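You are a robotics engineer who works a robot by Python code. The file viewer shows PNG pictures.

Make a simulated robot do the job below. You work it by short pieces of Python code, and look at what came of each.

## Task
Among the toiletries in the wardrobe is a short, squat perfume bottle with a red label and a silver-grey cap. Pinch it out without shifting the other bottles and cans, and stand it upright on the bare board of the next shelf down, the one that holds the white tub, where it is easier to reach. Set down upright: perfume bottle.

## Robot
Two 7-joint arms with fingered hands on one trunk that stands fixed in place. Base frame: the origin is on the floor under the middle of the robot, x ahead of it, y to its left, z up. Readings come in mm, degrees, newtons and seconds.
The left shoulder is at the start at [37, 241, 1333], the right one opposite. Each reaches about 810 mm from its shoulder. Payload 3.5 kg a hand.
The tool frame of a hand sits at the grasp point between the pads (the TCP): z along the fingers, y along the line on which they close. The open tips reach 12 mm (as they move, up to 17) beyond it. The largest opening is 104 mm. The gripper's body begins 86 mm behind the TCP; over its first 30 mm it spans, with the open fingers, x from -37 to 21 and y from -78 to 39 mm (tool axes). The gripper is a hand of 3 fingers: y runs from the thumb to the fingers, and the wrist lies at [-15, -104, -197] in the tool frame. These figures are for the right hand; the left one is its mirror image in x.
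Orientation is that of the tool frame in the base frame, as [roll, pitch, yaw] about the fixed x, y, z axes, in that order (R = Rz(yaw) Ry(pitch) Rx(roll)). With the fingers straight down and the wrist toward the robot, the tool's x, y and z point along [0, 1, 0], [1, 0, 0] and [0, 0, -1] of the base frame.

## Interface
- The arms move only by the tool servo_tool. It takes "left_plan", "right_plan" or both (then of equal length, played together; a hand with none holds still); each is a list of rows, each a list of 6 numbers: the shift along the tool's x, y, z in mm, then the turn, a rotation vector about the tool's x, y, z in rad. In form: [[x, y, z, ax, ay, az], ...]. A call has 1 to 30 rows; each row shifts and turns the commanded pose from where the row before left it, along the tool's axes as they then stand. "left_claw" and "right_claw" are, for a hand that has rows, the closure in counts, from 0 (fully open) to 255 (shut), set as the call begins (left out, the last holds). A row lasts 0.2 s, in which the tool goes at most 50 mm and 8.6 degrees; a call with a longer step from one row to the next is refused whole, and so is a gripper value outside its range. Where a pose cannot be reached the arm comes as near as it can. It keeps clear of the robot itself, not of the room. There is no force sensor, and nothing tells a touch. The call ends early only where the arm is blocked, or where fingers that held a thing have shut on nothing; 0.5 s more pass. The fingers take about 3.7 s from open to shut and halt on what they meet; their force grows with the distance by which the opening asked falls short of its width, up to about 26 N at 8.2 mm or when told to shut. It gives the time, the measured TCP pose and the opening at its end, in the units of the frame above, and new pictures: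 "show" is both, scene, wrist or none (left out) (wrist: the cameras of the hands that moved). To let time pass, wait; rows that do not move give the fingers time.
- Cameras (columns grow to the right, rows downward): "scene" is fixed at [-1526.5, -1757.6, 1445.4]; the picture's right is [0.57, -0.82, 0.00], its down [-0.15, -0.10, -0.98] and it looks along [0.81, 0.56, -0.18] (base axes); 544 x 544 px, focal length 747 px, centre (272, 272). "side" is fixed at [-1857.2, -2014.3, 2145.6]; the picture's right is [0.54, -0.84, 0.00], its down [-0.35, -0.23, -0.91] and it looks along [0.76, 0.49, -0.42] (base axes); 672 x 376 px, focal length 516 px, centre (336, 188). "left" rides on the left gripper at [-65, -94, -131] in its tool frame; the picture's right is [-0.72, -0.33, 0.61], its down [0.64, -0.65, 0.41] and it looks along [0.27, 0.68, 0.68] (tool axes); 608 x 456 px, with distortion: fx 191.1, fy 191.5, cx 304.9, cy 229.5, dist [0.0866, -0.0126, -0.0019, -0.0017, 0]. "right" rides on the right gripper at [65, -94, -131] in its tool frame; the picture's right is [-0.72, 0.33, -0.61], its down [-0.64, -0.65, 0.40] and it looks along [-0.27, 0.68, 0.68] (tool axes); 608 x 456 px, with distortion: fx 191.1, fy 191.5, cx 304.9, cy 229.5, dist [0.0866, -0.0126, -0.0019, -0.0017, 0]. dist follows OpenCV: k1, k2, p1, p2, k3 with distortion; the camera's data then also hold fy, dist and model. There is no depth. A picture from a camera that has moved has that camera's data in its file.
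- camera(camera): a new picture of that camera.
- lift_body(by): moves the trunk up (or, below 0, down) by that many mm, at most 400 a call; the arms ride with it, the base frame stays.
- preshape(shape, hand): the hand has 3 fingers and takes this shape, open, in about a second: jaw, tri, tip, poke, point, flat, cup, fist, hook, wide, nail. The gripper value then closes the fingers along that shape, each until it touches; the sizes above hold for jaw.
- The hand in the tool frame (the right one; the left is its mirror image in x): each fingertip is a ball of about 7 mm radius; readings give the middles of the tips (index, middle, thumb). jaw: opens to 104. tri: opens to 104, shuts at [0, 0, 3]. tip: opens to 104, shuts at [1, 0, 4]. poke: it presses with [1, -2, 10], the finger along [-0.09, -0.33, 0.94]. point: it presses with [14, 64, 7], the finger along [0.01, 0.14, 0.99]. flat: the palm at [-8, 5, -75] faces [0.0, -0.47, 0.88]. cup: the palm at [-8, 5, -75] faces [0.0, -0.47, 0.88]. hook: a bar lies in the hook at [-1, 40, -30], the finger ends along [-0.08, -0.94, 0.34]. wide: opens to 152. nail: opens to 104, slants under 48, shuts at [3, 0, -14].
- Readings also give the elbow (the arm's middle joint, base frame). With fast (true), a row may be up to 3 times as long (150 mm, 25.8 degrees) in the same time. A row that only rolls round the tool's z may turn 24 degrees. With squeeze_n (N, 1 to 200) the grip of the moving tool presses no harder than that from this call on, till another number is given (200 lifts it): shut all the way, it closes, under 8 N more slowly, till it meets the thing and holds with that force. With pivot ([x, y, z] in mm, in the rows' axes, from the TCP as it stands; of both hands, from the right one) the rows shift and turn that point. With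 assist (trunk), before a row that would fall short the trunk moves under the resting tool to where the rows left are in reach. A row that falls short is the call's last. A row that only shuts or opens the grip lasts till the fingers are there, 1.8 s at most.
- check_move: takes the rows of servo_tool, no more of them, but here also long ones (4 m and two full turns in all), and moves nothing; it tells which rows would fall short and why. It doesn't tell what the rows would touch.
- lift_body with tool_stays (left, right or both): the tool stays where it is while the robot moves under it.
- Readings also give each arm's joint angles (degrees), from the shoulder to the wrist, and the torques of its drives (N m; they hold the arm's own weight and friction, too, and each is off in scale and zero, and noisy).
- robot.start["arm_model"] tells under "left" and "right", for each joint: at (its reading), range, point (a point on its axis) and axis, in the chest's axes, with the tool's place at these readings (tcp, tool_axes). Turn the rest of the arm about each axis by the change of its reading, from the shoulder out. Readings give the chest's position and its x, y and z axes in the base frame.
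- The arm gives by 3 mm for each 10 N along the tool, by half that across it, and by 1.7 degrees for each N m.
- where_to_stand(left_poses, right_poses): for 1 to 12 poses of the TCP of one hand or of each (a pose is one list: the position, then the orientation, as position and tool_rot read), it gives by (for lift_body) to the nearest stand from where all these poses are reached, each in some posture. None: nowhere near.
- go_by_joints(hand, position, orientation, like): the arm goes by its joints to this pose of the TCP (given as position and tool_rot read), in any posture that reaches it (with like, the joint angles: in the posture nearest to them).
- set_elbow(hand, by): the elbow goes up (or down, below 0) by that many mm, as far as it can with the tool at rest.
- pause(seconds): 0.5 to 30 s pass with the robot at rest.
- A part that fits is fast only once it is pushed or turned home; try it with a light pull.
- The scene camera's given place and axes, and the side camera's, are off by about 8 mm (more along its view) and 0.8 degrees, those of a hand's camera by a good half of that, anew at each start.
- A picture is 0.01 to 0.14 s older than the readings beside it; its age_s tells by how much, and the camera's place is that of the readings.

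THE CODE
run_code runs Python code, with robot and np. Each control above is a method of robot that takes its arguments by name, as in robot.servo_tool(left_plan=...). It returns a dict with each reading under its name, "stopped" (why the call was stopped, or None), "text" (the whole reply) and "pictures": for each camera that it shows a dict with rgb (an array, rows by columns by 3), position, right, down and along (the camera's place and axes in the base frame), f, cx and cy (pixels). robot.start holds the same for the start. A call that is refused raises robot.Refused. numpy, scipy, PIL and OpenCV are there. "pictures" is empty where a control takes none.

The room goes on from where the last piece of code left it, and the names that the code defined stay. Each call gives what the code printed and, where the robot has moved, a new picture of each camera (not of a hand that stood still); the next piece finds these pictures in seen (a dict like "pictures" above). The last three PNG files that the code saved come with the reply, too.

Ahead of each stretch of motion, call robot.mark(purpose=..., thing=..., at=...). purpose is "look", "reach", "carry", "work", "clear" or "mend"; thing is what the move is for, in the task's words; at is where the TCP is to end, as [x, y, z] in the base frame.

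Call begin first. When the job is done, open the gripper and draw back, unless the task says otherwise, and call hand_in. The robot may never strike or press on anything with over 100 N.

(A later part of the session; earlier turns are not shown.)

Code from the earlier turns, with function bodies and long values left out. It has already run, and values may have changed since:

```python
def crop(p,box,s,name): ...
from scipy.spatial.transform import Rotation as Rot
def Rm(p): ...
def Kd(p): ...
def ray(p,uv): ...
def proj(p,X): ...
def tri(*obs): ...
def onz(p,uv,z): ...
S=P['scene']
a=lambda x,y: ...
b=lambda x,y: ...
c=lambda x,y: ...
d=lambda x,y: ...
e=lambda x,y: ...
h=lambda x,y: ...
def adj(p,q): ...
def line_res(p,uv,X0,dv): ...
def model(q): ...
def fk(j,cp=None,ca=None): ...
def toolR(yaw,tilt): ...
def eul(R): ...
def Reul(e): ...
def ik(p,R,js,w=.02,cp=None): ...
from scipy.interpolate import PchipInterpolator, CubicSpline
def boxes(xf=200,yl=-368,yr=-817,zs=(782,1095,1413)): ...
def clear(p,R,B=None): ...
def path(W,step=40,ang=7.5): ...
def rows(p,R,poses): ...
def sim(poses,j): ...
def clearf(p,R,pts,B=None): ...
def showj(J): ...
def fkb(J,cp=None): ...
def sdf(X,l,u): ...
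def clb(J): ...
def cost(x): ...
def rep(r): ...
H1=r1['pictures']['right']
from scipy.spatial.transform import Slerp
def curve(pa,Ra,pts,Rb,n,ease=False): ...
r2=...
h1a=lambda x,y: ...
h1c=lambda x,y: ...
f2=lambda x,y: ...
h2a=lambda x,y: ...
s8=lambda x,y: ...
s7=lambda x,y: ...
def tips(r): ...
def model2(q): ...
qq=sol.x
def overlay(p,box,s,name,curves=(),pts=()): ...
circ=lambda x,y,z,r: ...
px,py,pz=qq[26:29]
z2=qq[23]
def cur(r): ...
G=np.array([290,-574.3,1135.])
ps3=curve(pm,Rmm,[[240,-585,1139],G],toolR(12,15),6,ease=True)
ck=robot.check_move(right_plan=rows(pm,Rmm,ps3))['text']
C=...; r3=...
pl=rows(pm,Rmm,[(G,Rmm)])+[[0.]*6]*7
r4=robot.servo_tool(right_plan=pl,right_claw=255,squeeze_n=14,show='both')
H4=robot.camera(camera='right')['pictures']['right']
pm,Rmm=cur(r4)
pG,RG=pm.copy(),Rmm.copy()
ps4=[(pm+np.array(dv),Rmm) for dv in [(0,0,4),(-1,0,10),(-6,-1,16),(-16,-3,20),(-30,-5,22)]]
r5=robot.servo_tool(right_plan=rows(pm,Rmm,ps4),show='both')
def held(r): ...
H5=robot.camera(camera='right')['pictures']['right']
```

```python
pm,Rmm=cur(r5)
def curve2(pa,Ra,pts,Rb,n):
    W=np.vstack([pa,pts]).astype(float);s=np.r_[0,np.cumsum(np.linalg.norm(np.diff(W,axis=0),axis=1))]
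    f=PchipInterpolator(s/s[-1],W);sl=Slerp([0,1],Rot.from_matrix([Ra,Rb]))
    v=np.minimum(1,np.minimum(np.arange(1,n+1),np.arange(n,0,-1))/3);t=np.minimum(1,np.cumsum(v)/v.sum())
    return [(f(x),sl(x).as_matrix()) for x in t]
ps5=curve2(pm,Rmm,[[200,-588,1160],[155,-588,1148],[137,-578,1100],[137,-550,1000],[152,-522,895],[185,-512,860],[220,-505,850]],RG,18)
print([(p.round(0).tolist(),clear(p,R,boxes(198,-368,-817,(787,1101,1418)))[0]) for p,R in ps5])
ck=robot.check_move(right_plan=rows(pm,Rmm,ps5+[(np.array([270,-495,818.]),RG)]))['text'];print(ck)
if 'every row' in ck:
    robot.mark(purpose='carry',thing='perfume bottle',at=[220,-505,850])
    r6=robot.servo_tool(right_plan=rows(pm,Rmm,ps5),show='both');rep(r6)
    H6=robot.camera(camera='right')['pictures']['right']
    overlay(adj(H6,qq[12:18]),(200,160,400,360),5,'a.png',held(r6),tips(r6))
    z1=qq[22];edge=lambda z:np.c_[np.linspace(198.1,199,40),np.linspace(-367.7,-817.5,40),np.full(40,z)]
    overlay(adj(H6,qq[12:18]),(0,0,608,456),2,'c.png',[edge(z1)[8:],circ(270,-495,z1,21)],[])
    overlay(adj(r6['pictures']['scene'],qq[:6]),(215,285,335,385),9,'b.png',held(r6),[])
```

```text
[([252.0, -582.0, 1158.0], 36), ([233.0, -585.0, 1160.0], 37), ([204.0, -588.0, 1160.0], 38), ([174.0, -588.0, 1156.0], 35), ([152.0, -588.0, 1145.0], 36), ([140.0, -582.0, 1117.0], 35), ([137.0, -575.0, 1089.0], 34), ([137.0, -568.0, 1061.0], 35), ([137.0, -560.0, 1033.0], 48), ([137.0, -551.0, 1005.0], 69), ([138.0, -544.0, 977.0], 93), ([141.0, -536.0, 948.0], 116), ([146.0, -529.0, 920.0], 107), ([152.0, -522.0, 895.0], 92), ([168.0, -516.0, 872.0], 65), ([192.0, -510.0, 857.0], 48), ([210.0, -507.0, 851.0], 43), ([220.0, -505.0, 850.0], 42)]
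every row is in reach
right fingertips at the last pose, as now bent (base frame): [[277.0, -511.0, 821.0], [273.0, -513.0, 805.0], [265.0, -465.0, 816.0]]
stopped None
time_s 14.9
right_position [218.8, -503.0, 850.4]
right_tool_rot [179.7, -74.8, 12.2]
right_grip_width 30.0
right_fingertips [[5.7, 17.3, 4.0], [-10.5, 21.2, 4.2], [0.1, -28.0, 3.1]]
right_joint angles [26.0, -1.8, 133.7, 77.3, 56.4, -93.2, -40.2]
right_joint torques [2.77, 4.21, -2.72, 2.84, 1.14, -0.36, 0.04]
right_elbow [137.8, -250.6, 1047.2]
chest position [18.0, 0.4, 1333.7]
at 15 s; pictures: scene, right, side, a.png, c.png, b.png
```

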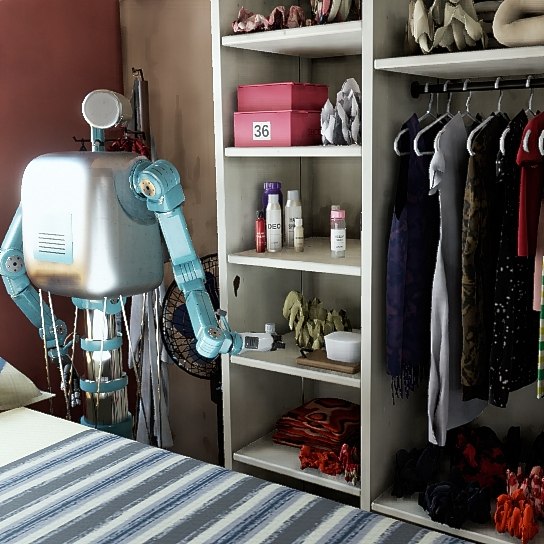

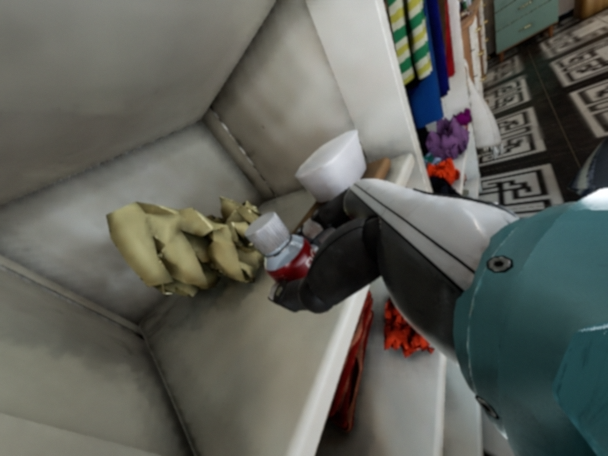

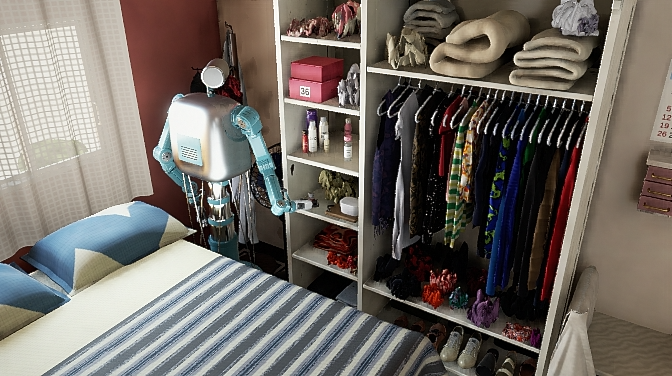

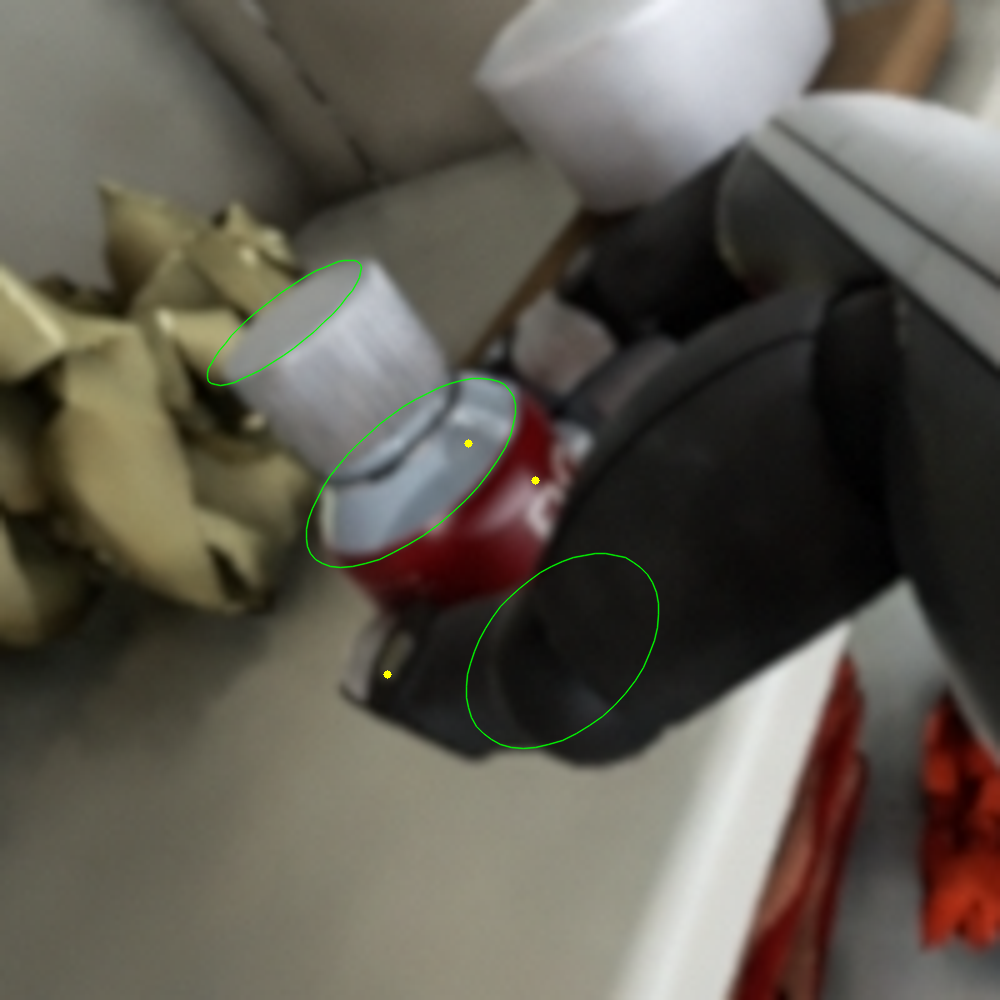

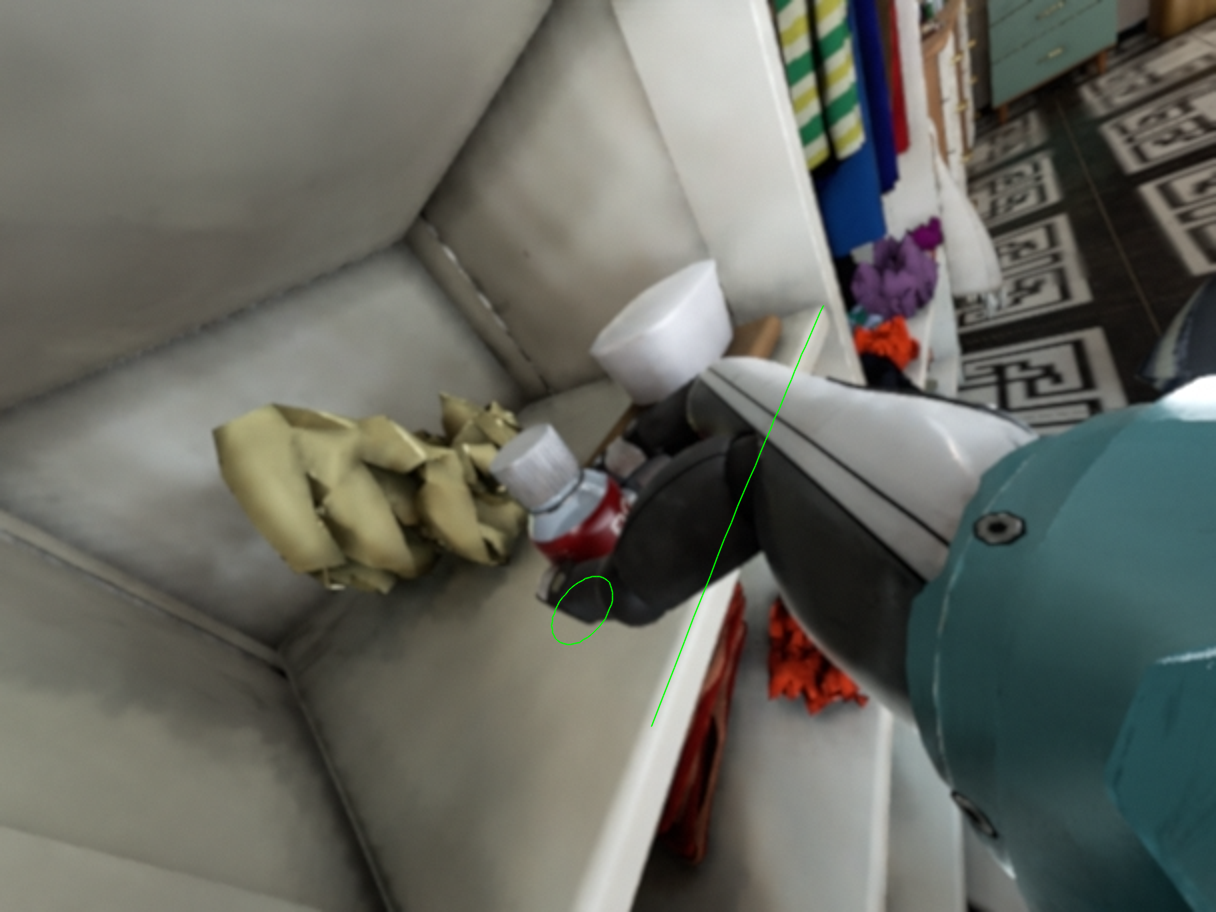

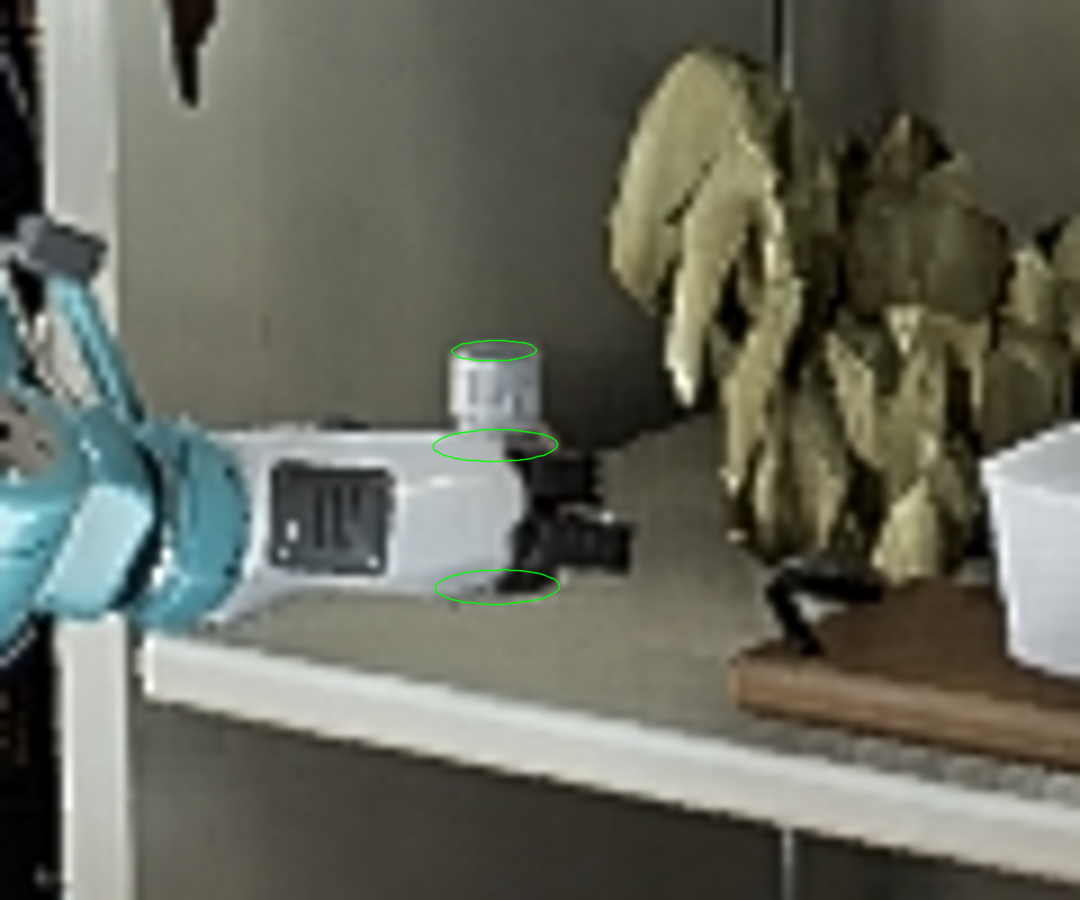

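```python
j6=np.array(r6['right_joint angles'])
def armclear(j):
    pts=fk(j)[2];L=np.vstack([np.linspace(pts[i],pts[i+1],15) for i in (2,3,4,5)]);return sdf(L,[193,-900,0],[750,-340,2200]).min().round()
print('now',armclear(j6),fk(j6)[2][3:6])
T=np.array([266,-497,819.])
for dj in (-20,-10,0,10,20):
    js=j6+dj*np.array([.5,0,1,0,-.7,-.4,-.3]);j,er=ik(T,RG,js);print(dj,j.round(),fk(j)[2][3].round(),armclear(j))
# how well does least-motion IK predict the last move?
j=np.array(r5['right_joint angles'])
for p,R in ps5:j,_=ik(p,R,j)
print(j.round(),fk(j)[2][3].round())
Sa=adj(S,qq[:6]);H6a=adj(H6,qq[12:18])
print('cloth',tri((Sa,c(470,295)),(H6a,f2(300,572))),tri((Sa,c(550,145)),(H6a,f2(250,415))),tri((adj(H1,qq[12:18]),h1c(410,765)),(H6a,f2(495,563))))
crop(r6['pictures']['scene'],(120,160,300,380),5,'a.png');crop(seen['side'],(210,100,350,230),7,'b.png')
```

```text
now 90.0 [[ 138.95 -251.33 1047.18]
 [ 107.31 -308.08  979.74]
 [   8.18 -440.21  887.27]]
-20 [ 19.  -6. 116.  67.  70. -77. -43.] [ 111. -233. 1039.] 91.0
-10 [ 23.  -4. 124.  67.  63. -82. -45.] [ 130. -244. 1044.] 88.0
0 [ 27.  -1. 133.  67.  55. -86. -48.] [ 146. -258. 1050.] 72.0
10 [ 31.   3. 140.  67.  48. -90. -51.] [ 159. -273. 1057.] 57.0
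20 [ 33.   6. 147.  67.  41. -94. -55.] [ 168. -289. 1063.] 45.0
[  8. -11. 104.  76.  82. -73. -33.] [  59. -211. 1032.]
cloth (array([ 383.9, -433.9,  889. ]), [4.2, 4.2]) (array([ 384.7, -479.3,  965.5]), [2.7, 2.7]) (array([ 359.1, -500.5,  804.7]), [1.3, 1.3])
at 15 s; pictures: a.png, b.png
```

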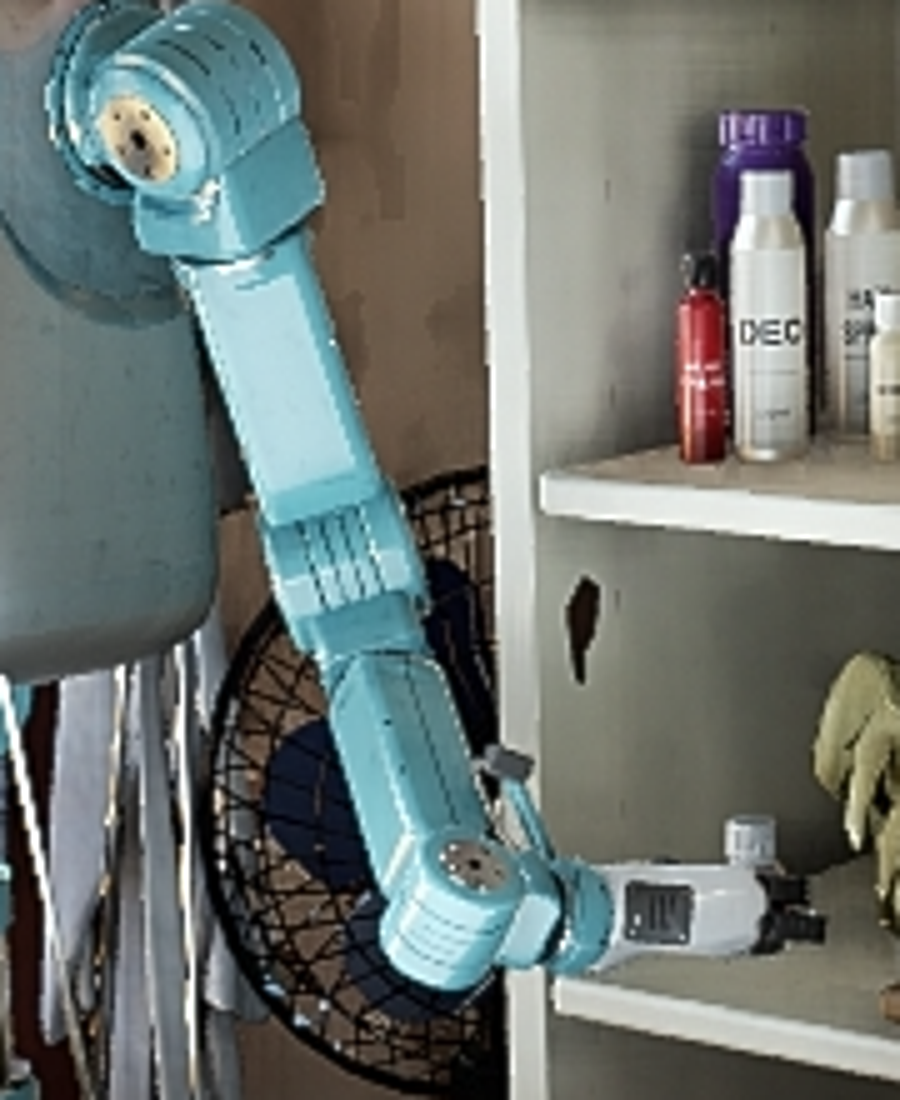

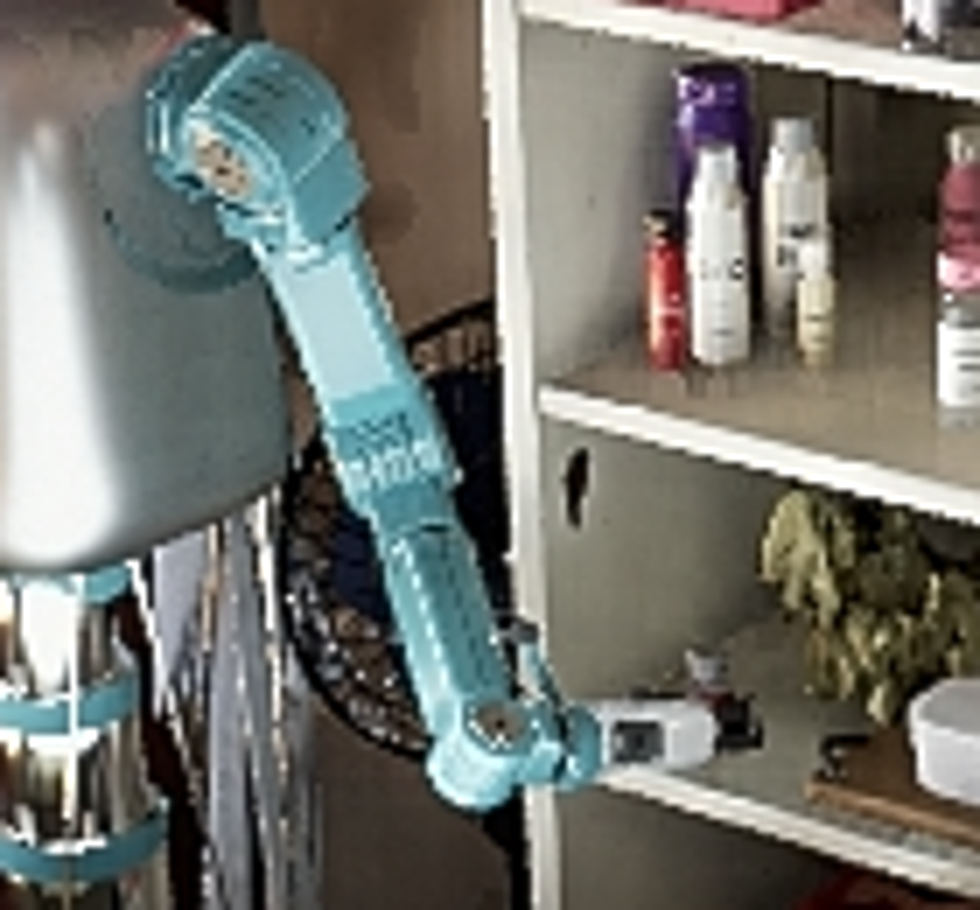

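```python
pm,Rmm=cur(r6)
W=[(229,-501,849),(243,-497,846),(256,-494,841),(263,-492.5,834),(265,-492,828),(265,-492,824),(265,-492,821.5),(265,-492,819.5)]
ps6=[(np.array(w,float),RG) for w in W]
robot.mark(purpose='carry',thing='perfume bottle',at=list(W[-1]))
r7=robot.servo_tool(right_plan=rows(pm,Rmm,ps6),show='both');rep(r7)
H7=robot.camera(camera='right')['pictures']['right']
overlay(adj(H7,qq[12:18]),(200,160,400,360),5,'a.png',held(r7),tips(r7))
overlay(adj(r7['pictures']['scene'],qq[:6]),(215,300,335,400),9,'b.png',[],[])
crop(robot.camera(camera='side')['pictures']['side'],(280,180,360,240),12,'c.png')
```

```text
stopped None
time_s 16.9
right_position [264.4, -495.1, 818.3]
right_tool_rot [179.9, -75.3, 12.1]
right_grip_width 30.0
right_fingertips [[5.7, 17.3, 4.0], [-10.5, 21.2, 4.2], [0.4, -27.7, 3.2]]
right_joint angles [28.8, 0.0, 135.6, 67.0, 53.0, -87.9, -49.2]
right_joint torques [2.3, 3.76, -2.18, 1.66, 0.22, 0.05, -0.12]
right_elbow [152.5, -260.3, 1050.0]
chest position [17.8, 0.8, 1333.5]
at 17 s; pictures: scene, right, side, a.png, b.png, c.png
```

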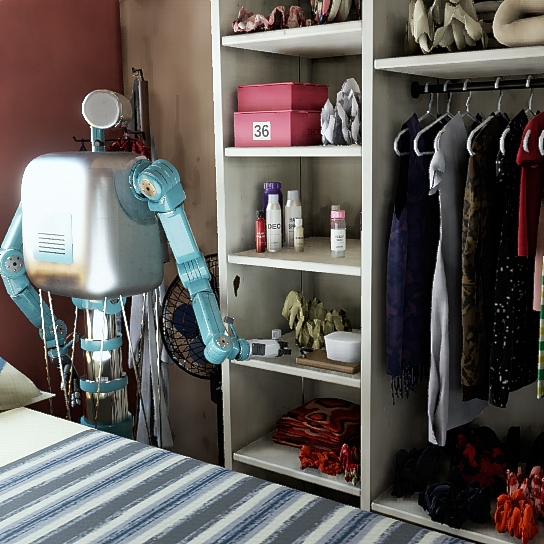

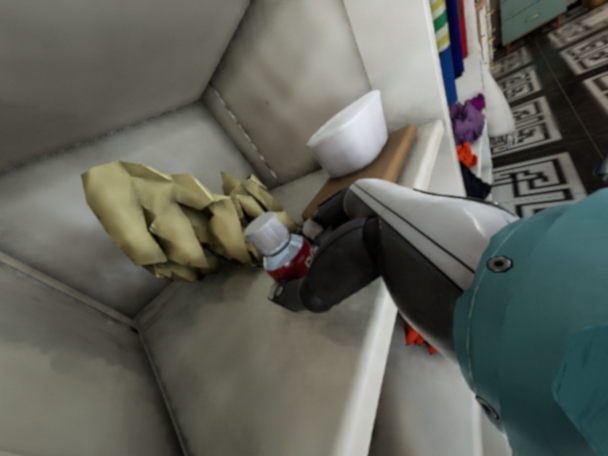

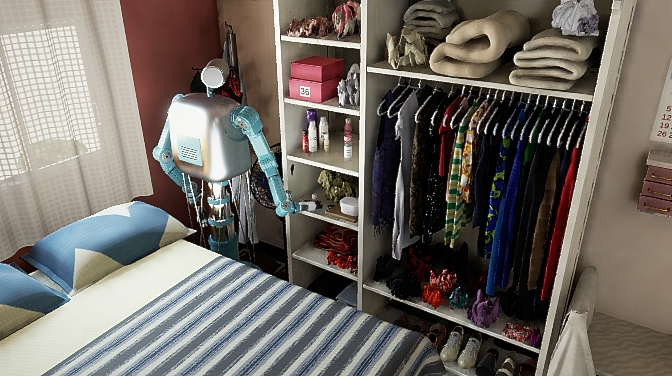

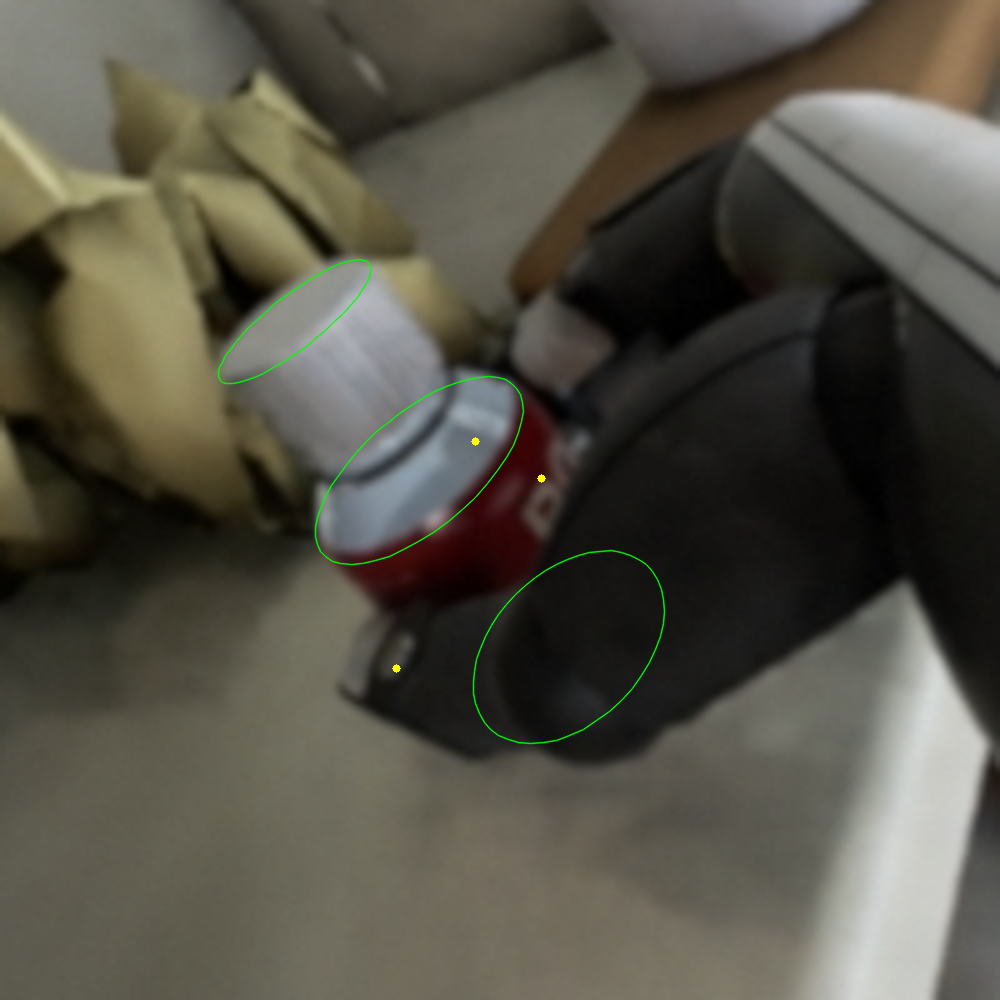

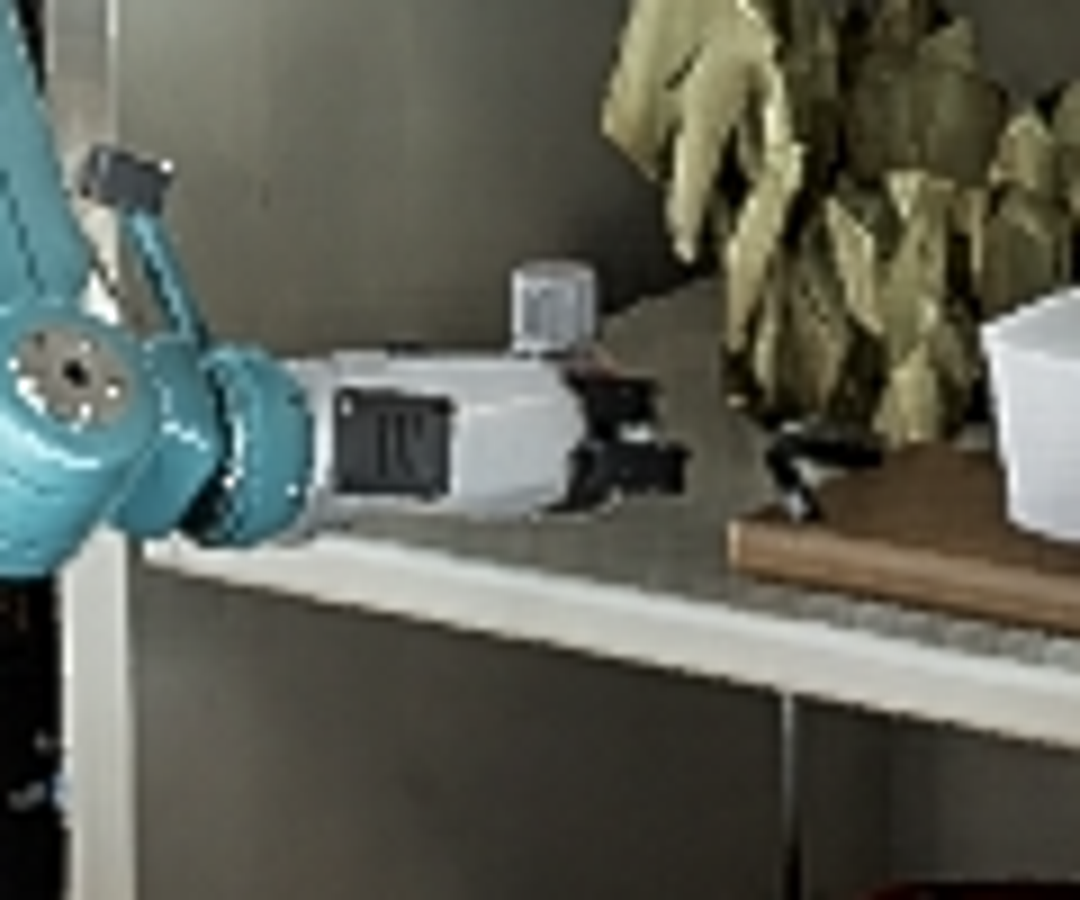

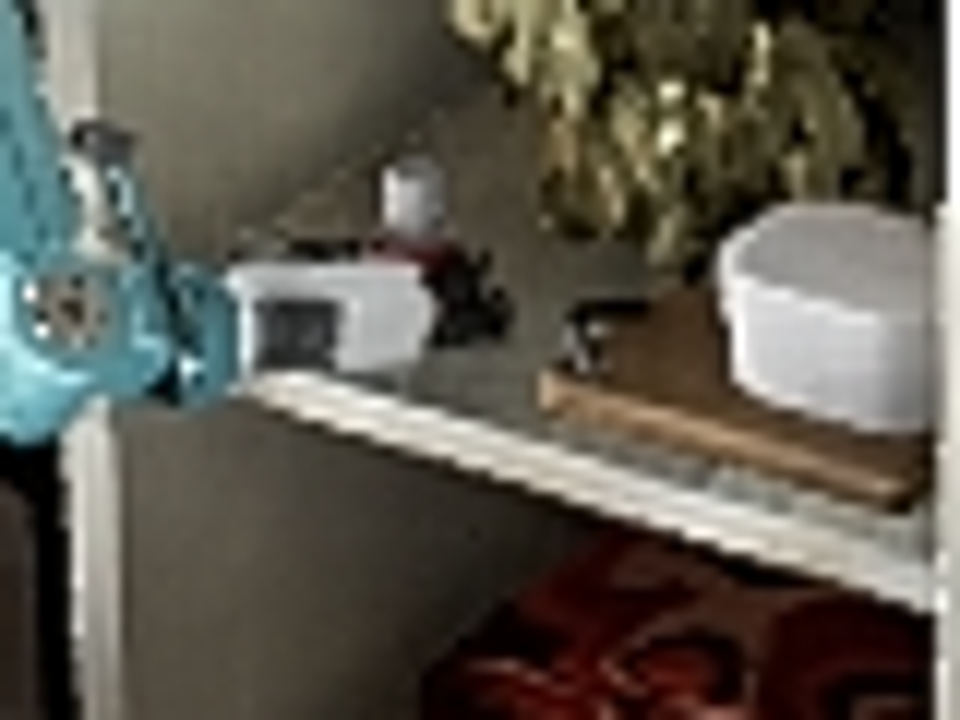

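```python
pm,Rmm=cur(r7)
back=-np.array([np.cos(np.radians(12)),np.sin(np.radians(12)),0])
ps7=[(pm+back*s+np.array([0,0,.15*s]),Rmm) for s in (6,18,38,65,95,118,130)]
ck=robot.check_move(right_plan=rows(pm,Rmm,ps7))['text'];print(ck)
robot.mark(purpose='clear',thing='perfume bottle',at=ps7[-1][0].tolist())
r8=robot.servo_tool(right_plan=[[0.]*6],right_claw=75);rep(r8)
if 'every row' in ck and r8['right_grip_width']>65:
    r9=robot.servo_tool(right_plan=rows(pm,Rmm,ps7),show='both');rep(r9)
    H9=robot.camera(camera='right')['pictures']['right']
    overlay(adj(H9,qq[12:18]),(150,170,370,390),5,'a.png',held(r7),[])
    S9=r9['pictures']['scene']
    crop(S9,(215,300,335,400),9,'b.png')
    crop(np.hstack([S['rgb'][170:390,220:365],S9['rgb'][170:390,220:365]]),(0,0,290,220),5,'c.png')
```

```text
every row is in reach
right fingertips at the last pose, as now bent (base frame): [[146.0, -536.0, 843.0], [142.0, -539.0, 826.0], [134.0, -491.0, 838.0]]
stopped None
time_s 18.3
right_position [263.4, -493.8, 818.1]
right_tool_rot [-179.5, -75.2, 11.5]
right_grip_width 75.2
right_fingertips [[6.5, 44.2, 4.5], [-10.6, 43.6, 4.0], [0.3, -45.0, 3.0]]
right_joint angles [28.7, 0.0, 135.6, 67.0, 52.9, -87.8, -49.2]
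right_joint torques [3.55, 4.44, -2.49, 2.03, 0.96, -0.38, -0.01]
right_elbow [152.7, -260.7, 1051.3]
chest position [18.1, 0.4, 1333.4]
stopped None
time_s 20.1
right_position [137.0, -518.3, 837.6]
right_tool_rot [-179.4, -75.2, 11.3]
right_grip_width 75.2
right_fingertips [[6.5, 44.2, 4.5], [-10.6, 43.6, 4.0], [0.3, -45.0, 3.0]]
right_joint angles [11.3, 2.0, 131.8, 65.2, 65.0, -94.5, -39.6]
right_joint torques [-0.31, 5.94, -0.83, 2.73, 1.1, -0.32, -0.02]
right_elbow [64.3, -272.7, 1033.1]
chest position [17.9, 0.3, 1333.4]
at 20 s; pictures: scene, right, side, a.png, b.png, c.png
```

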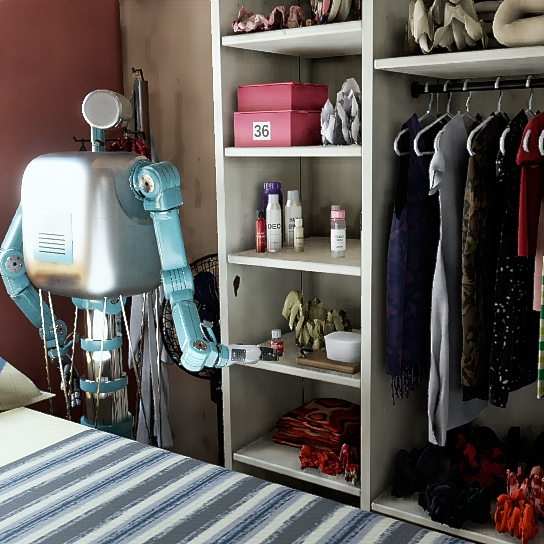

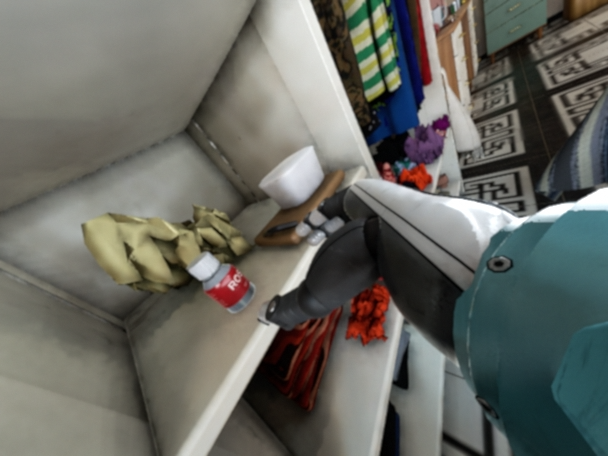

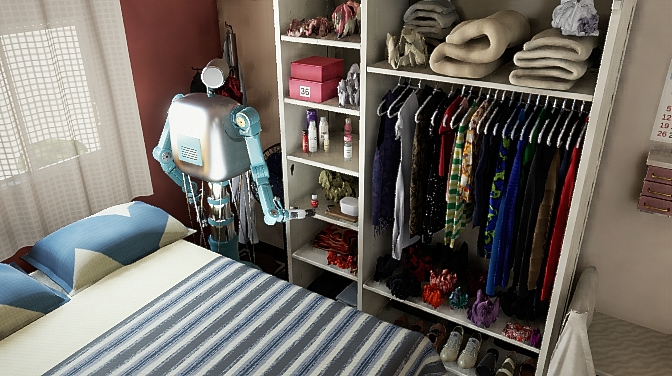

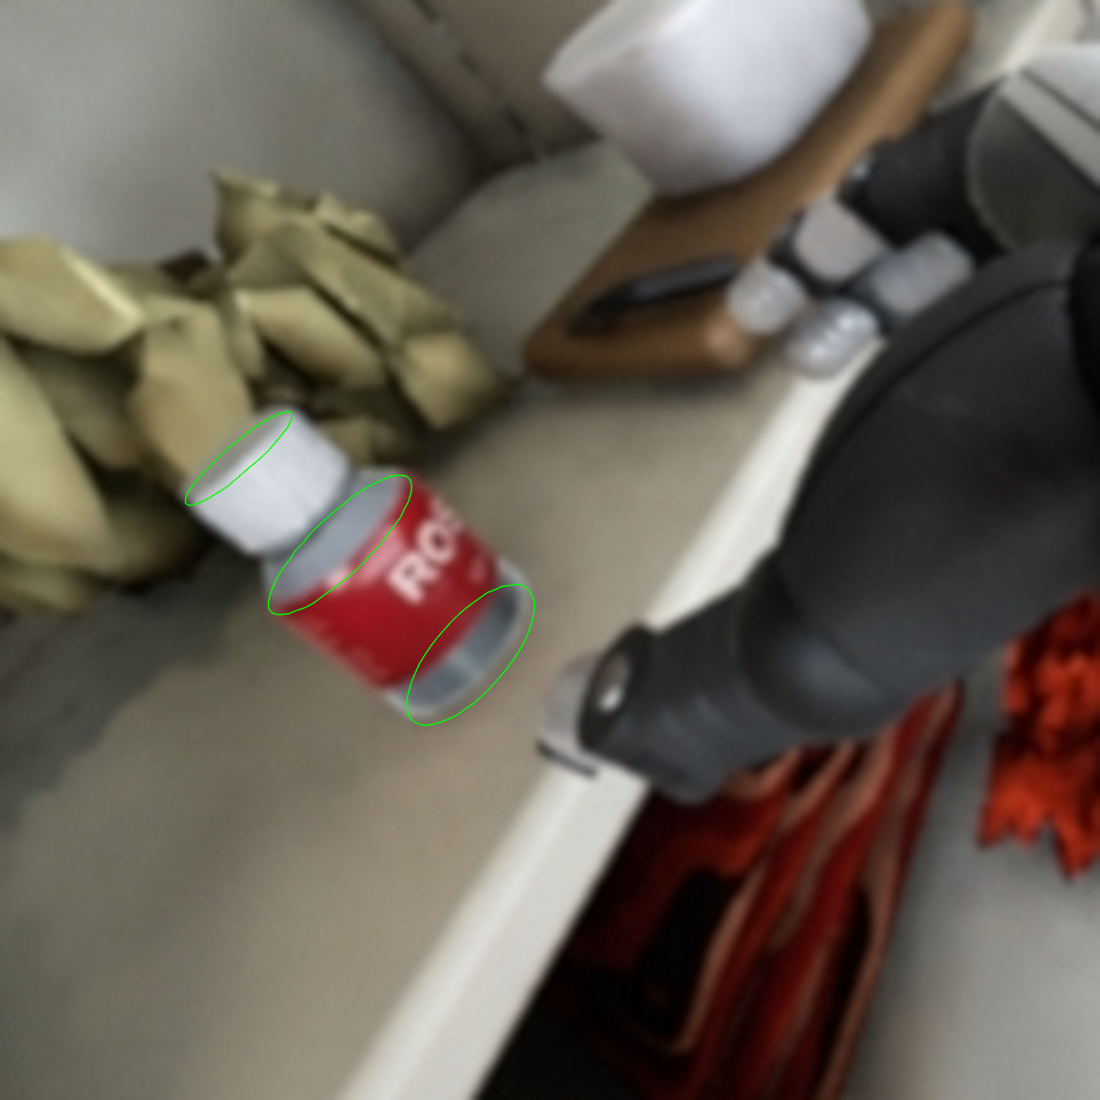

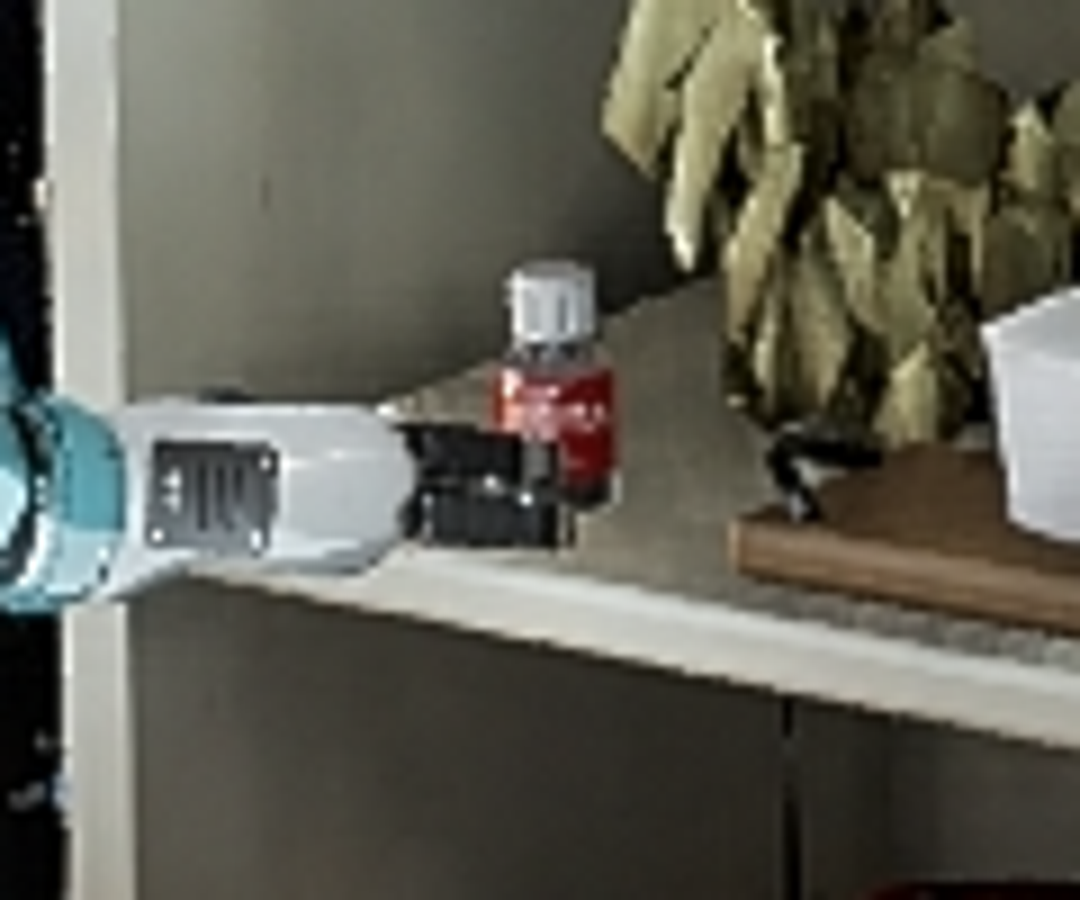

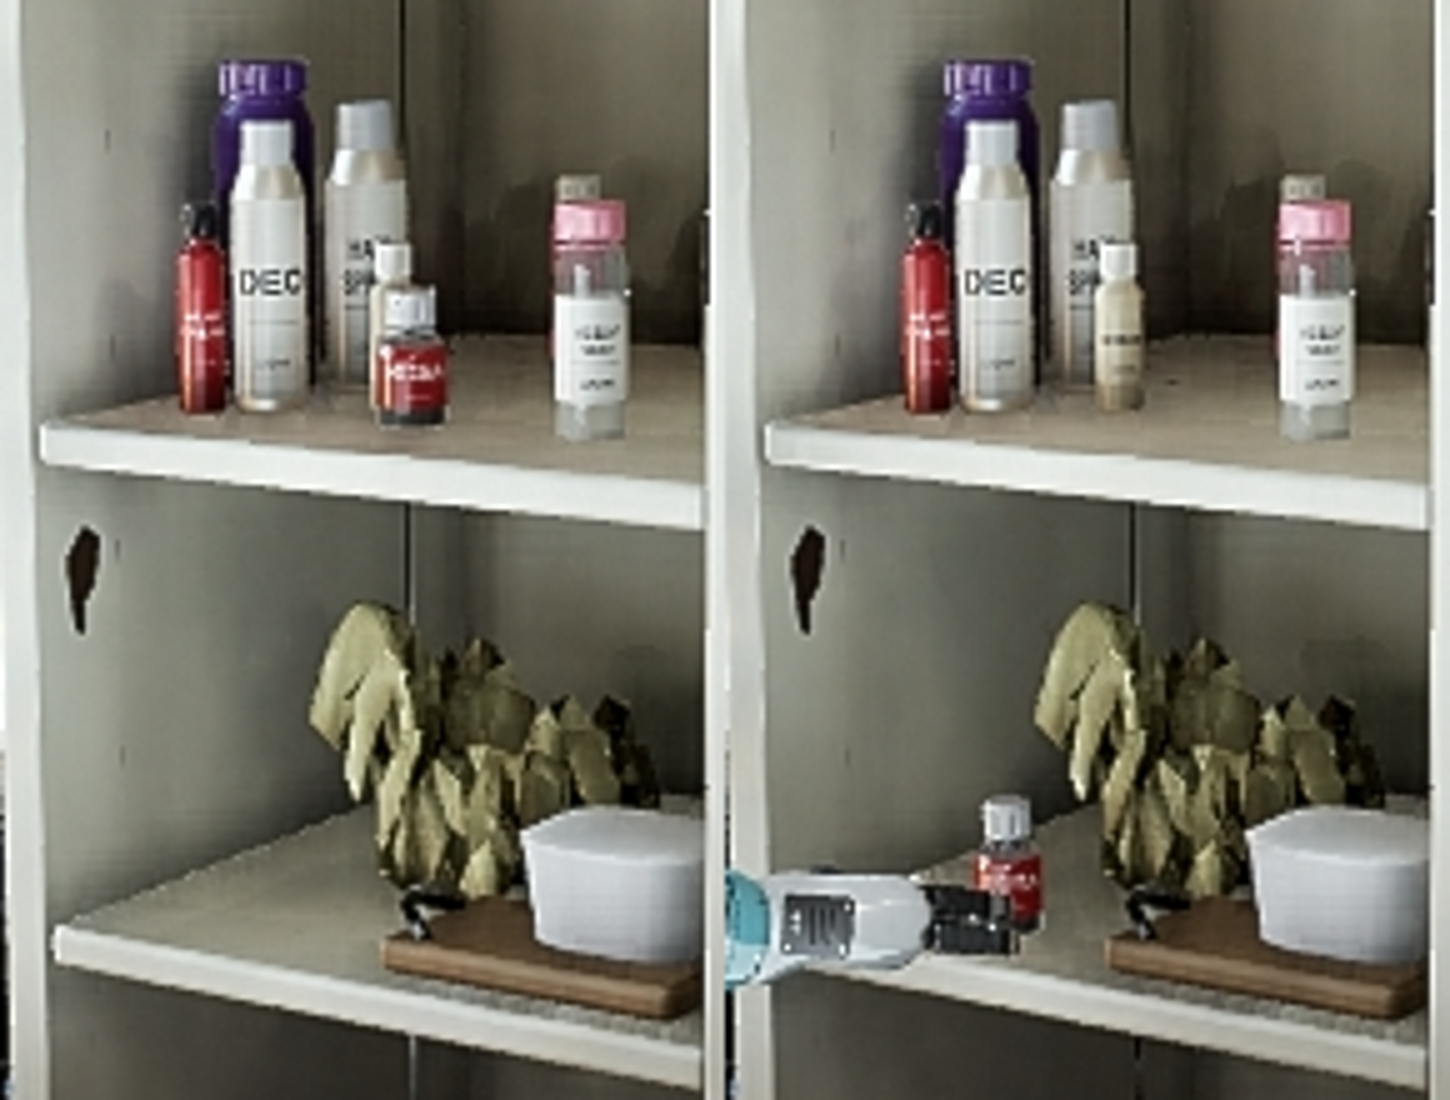

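Request:
hand_in()

```text
Handed in.
```

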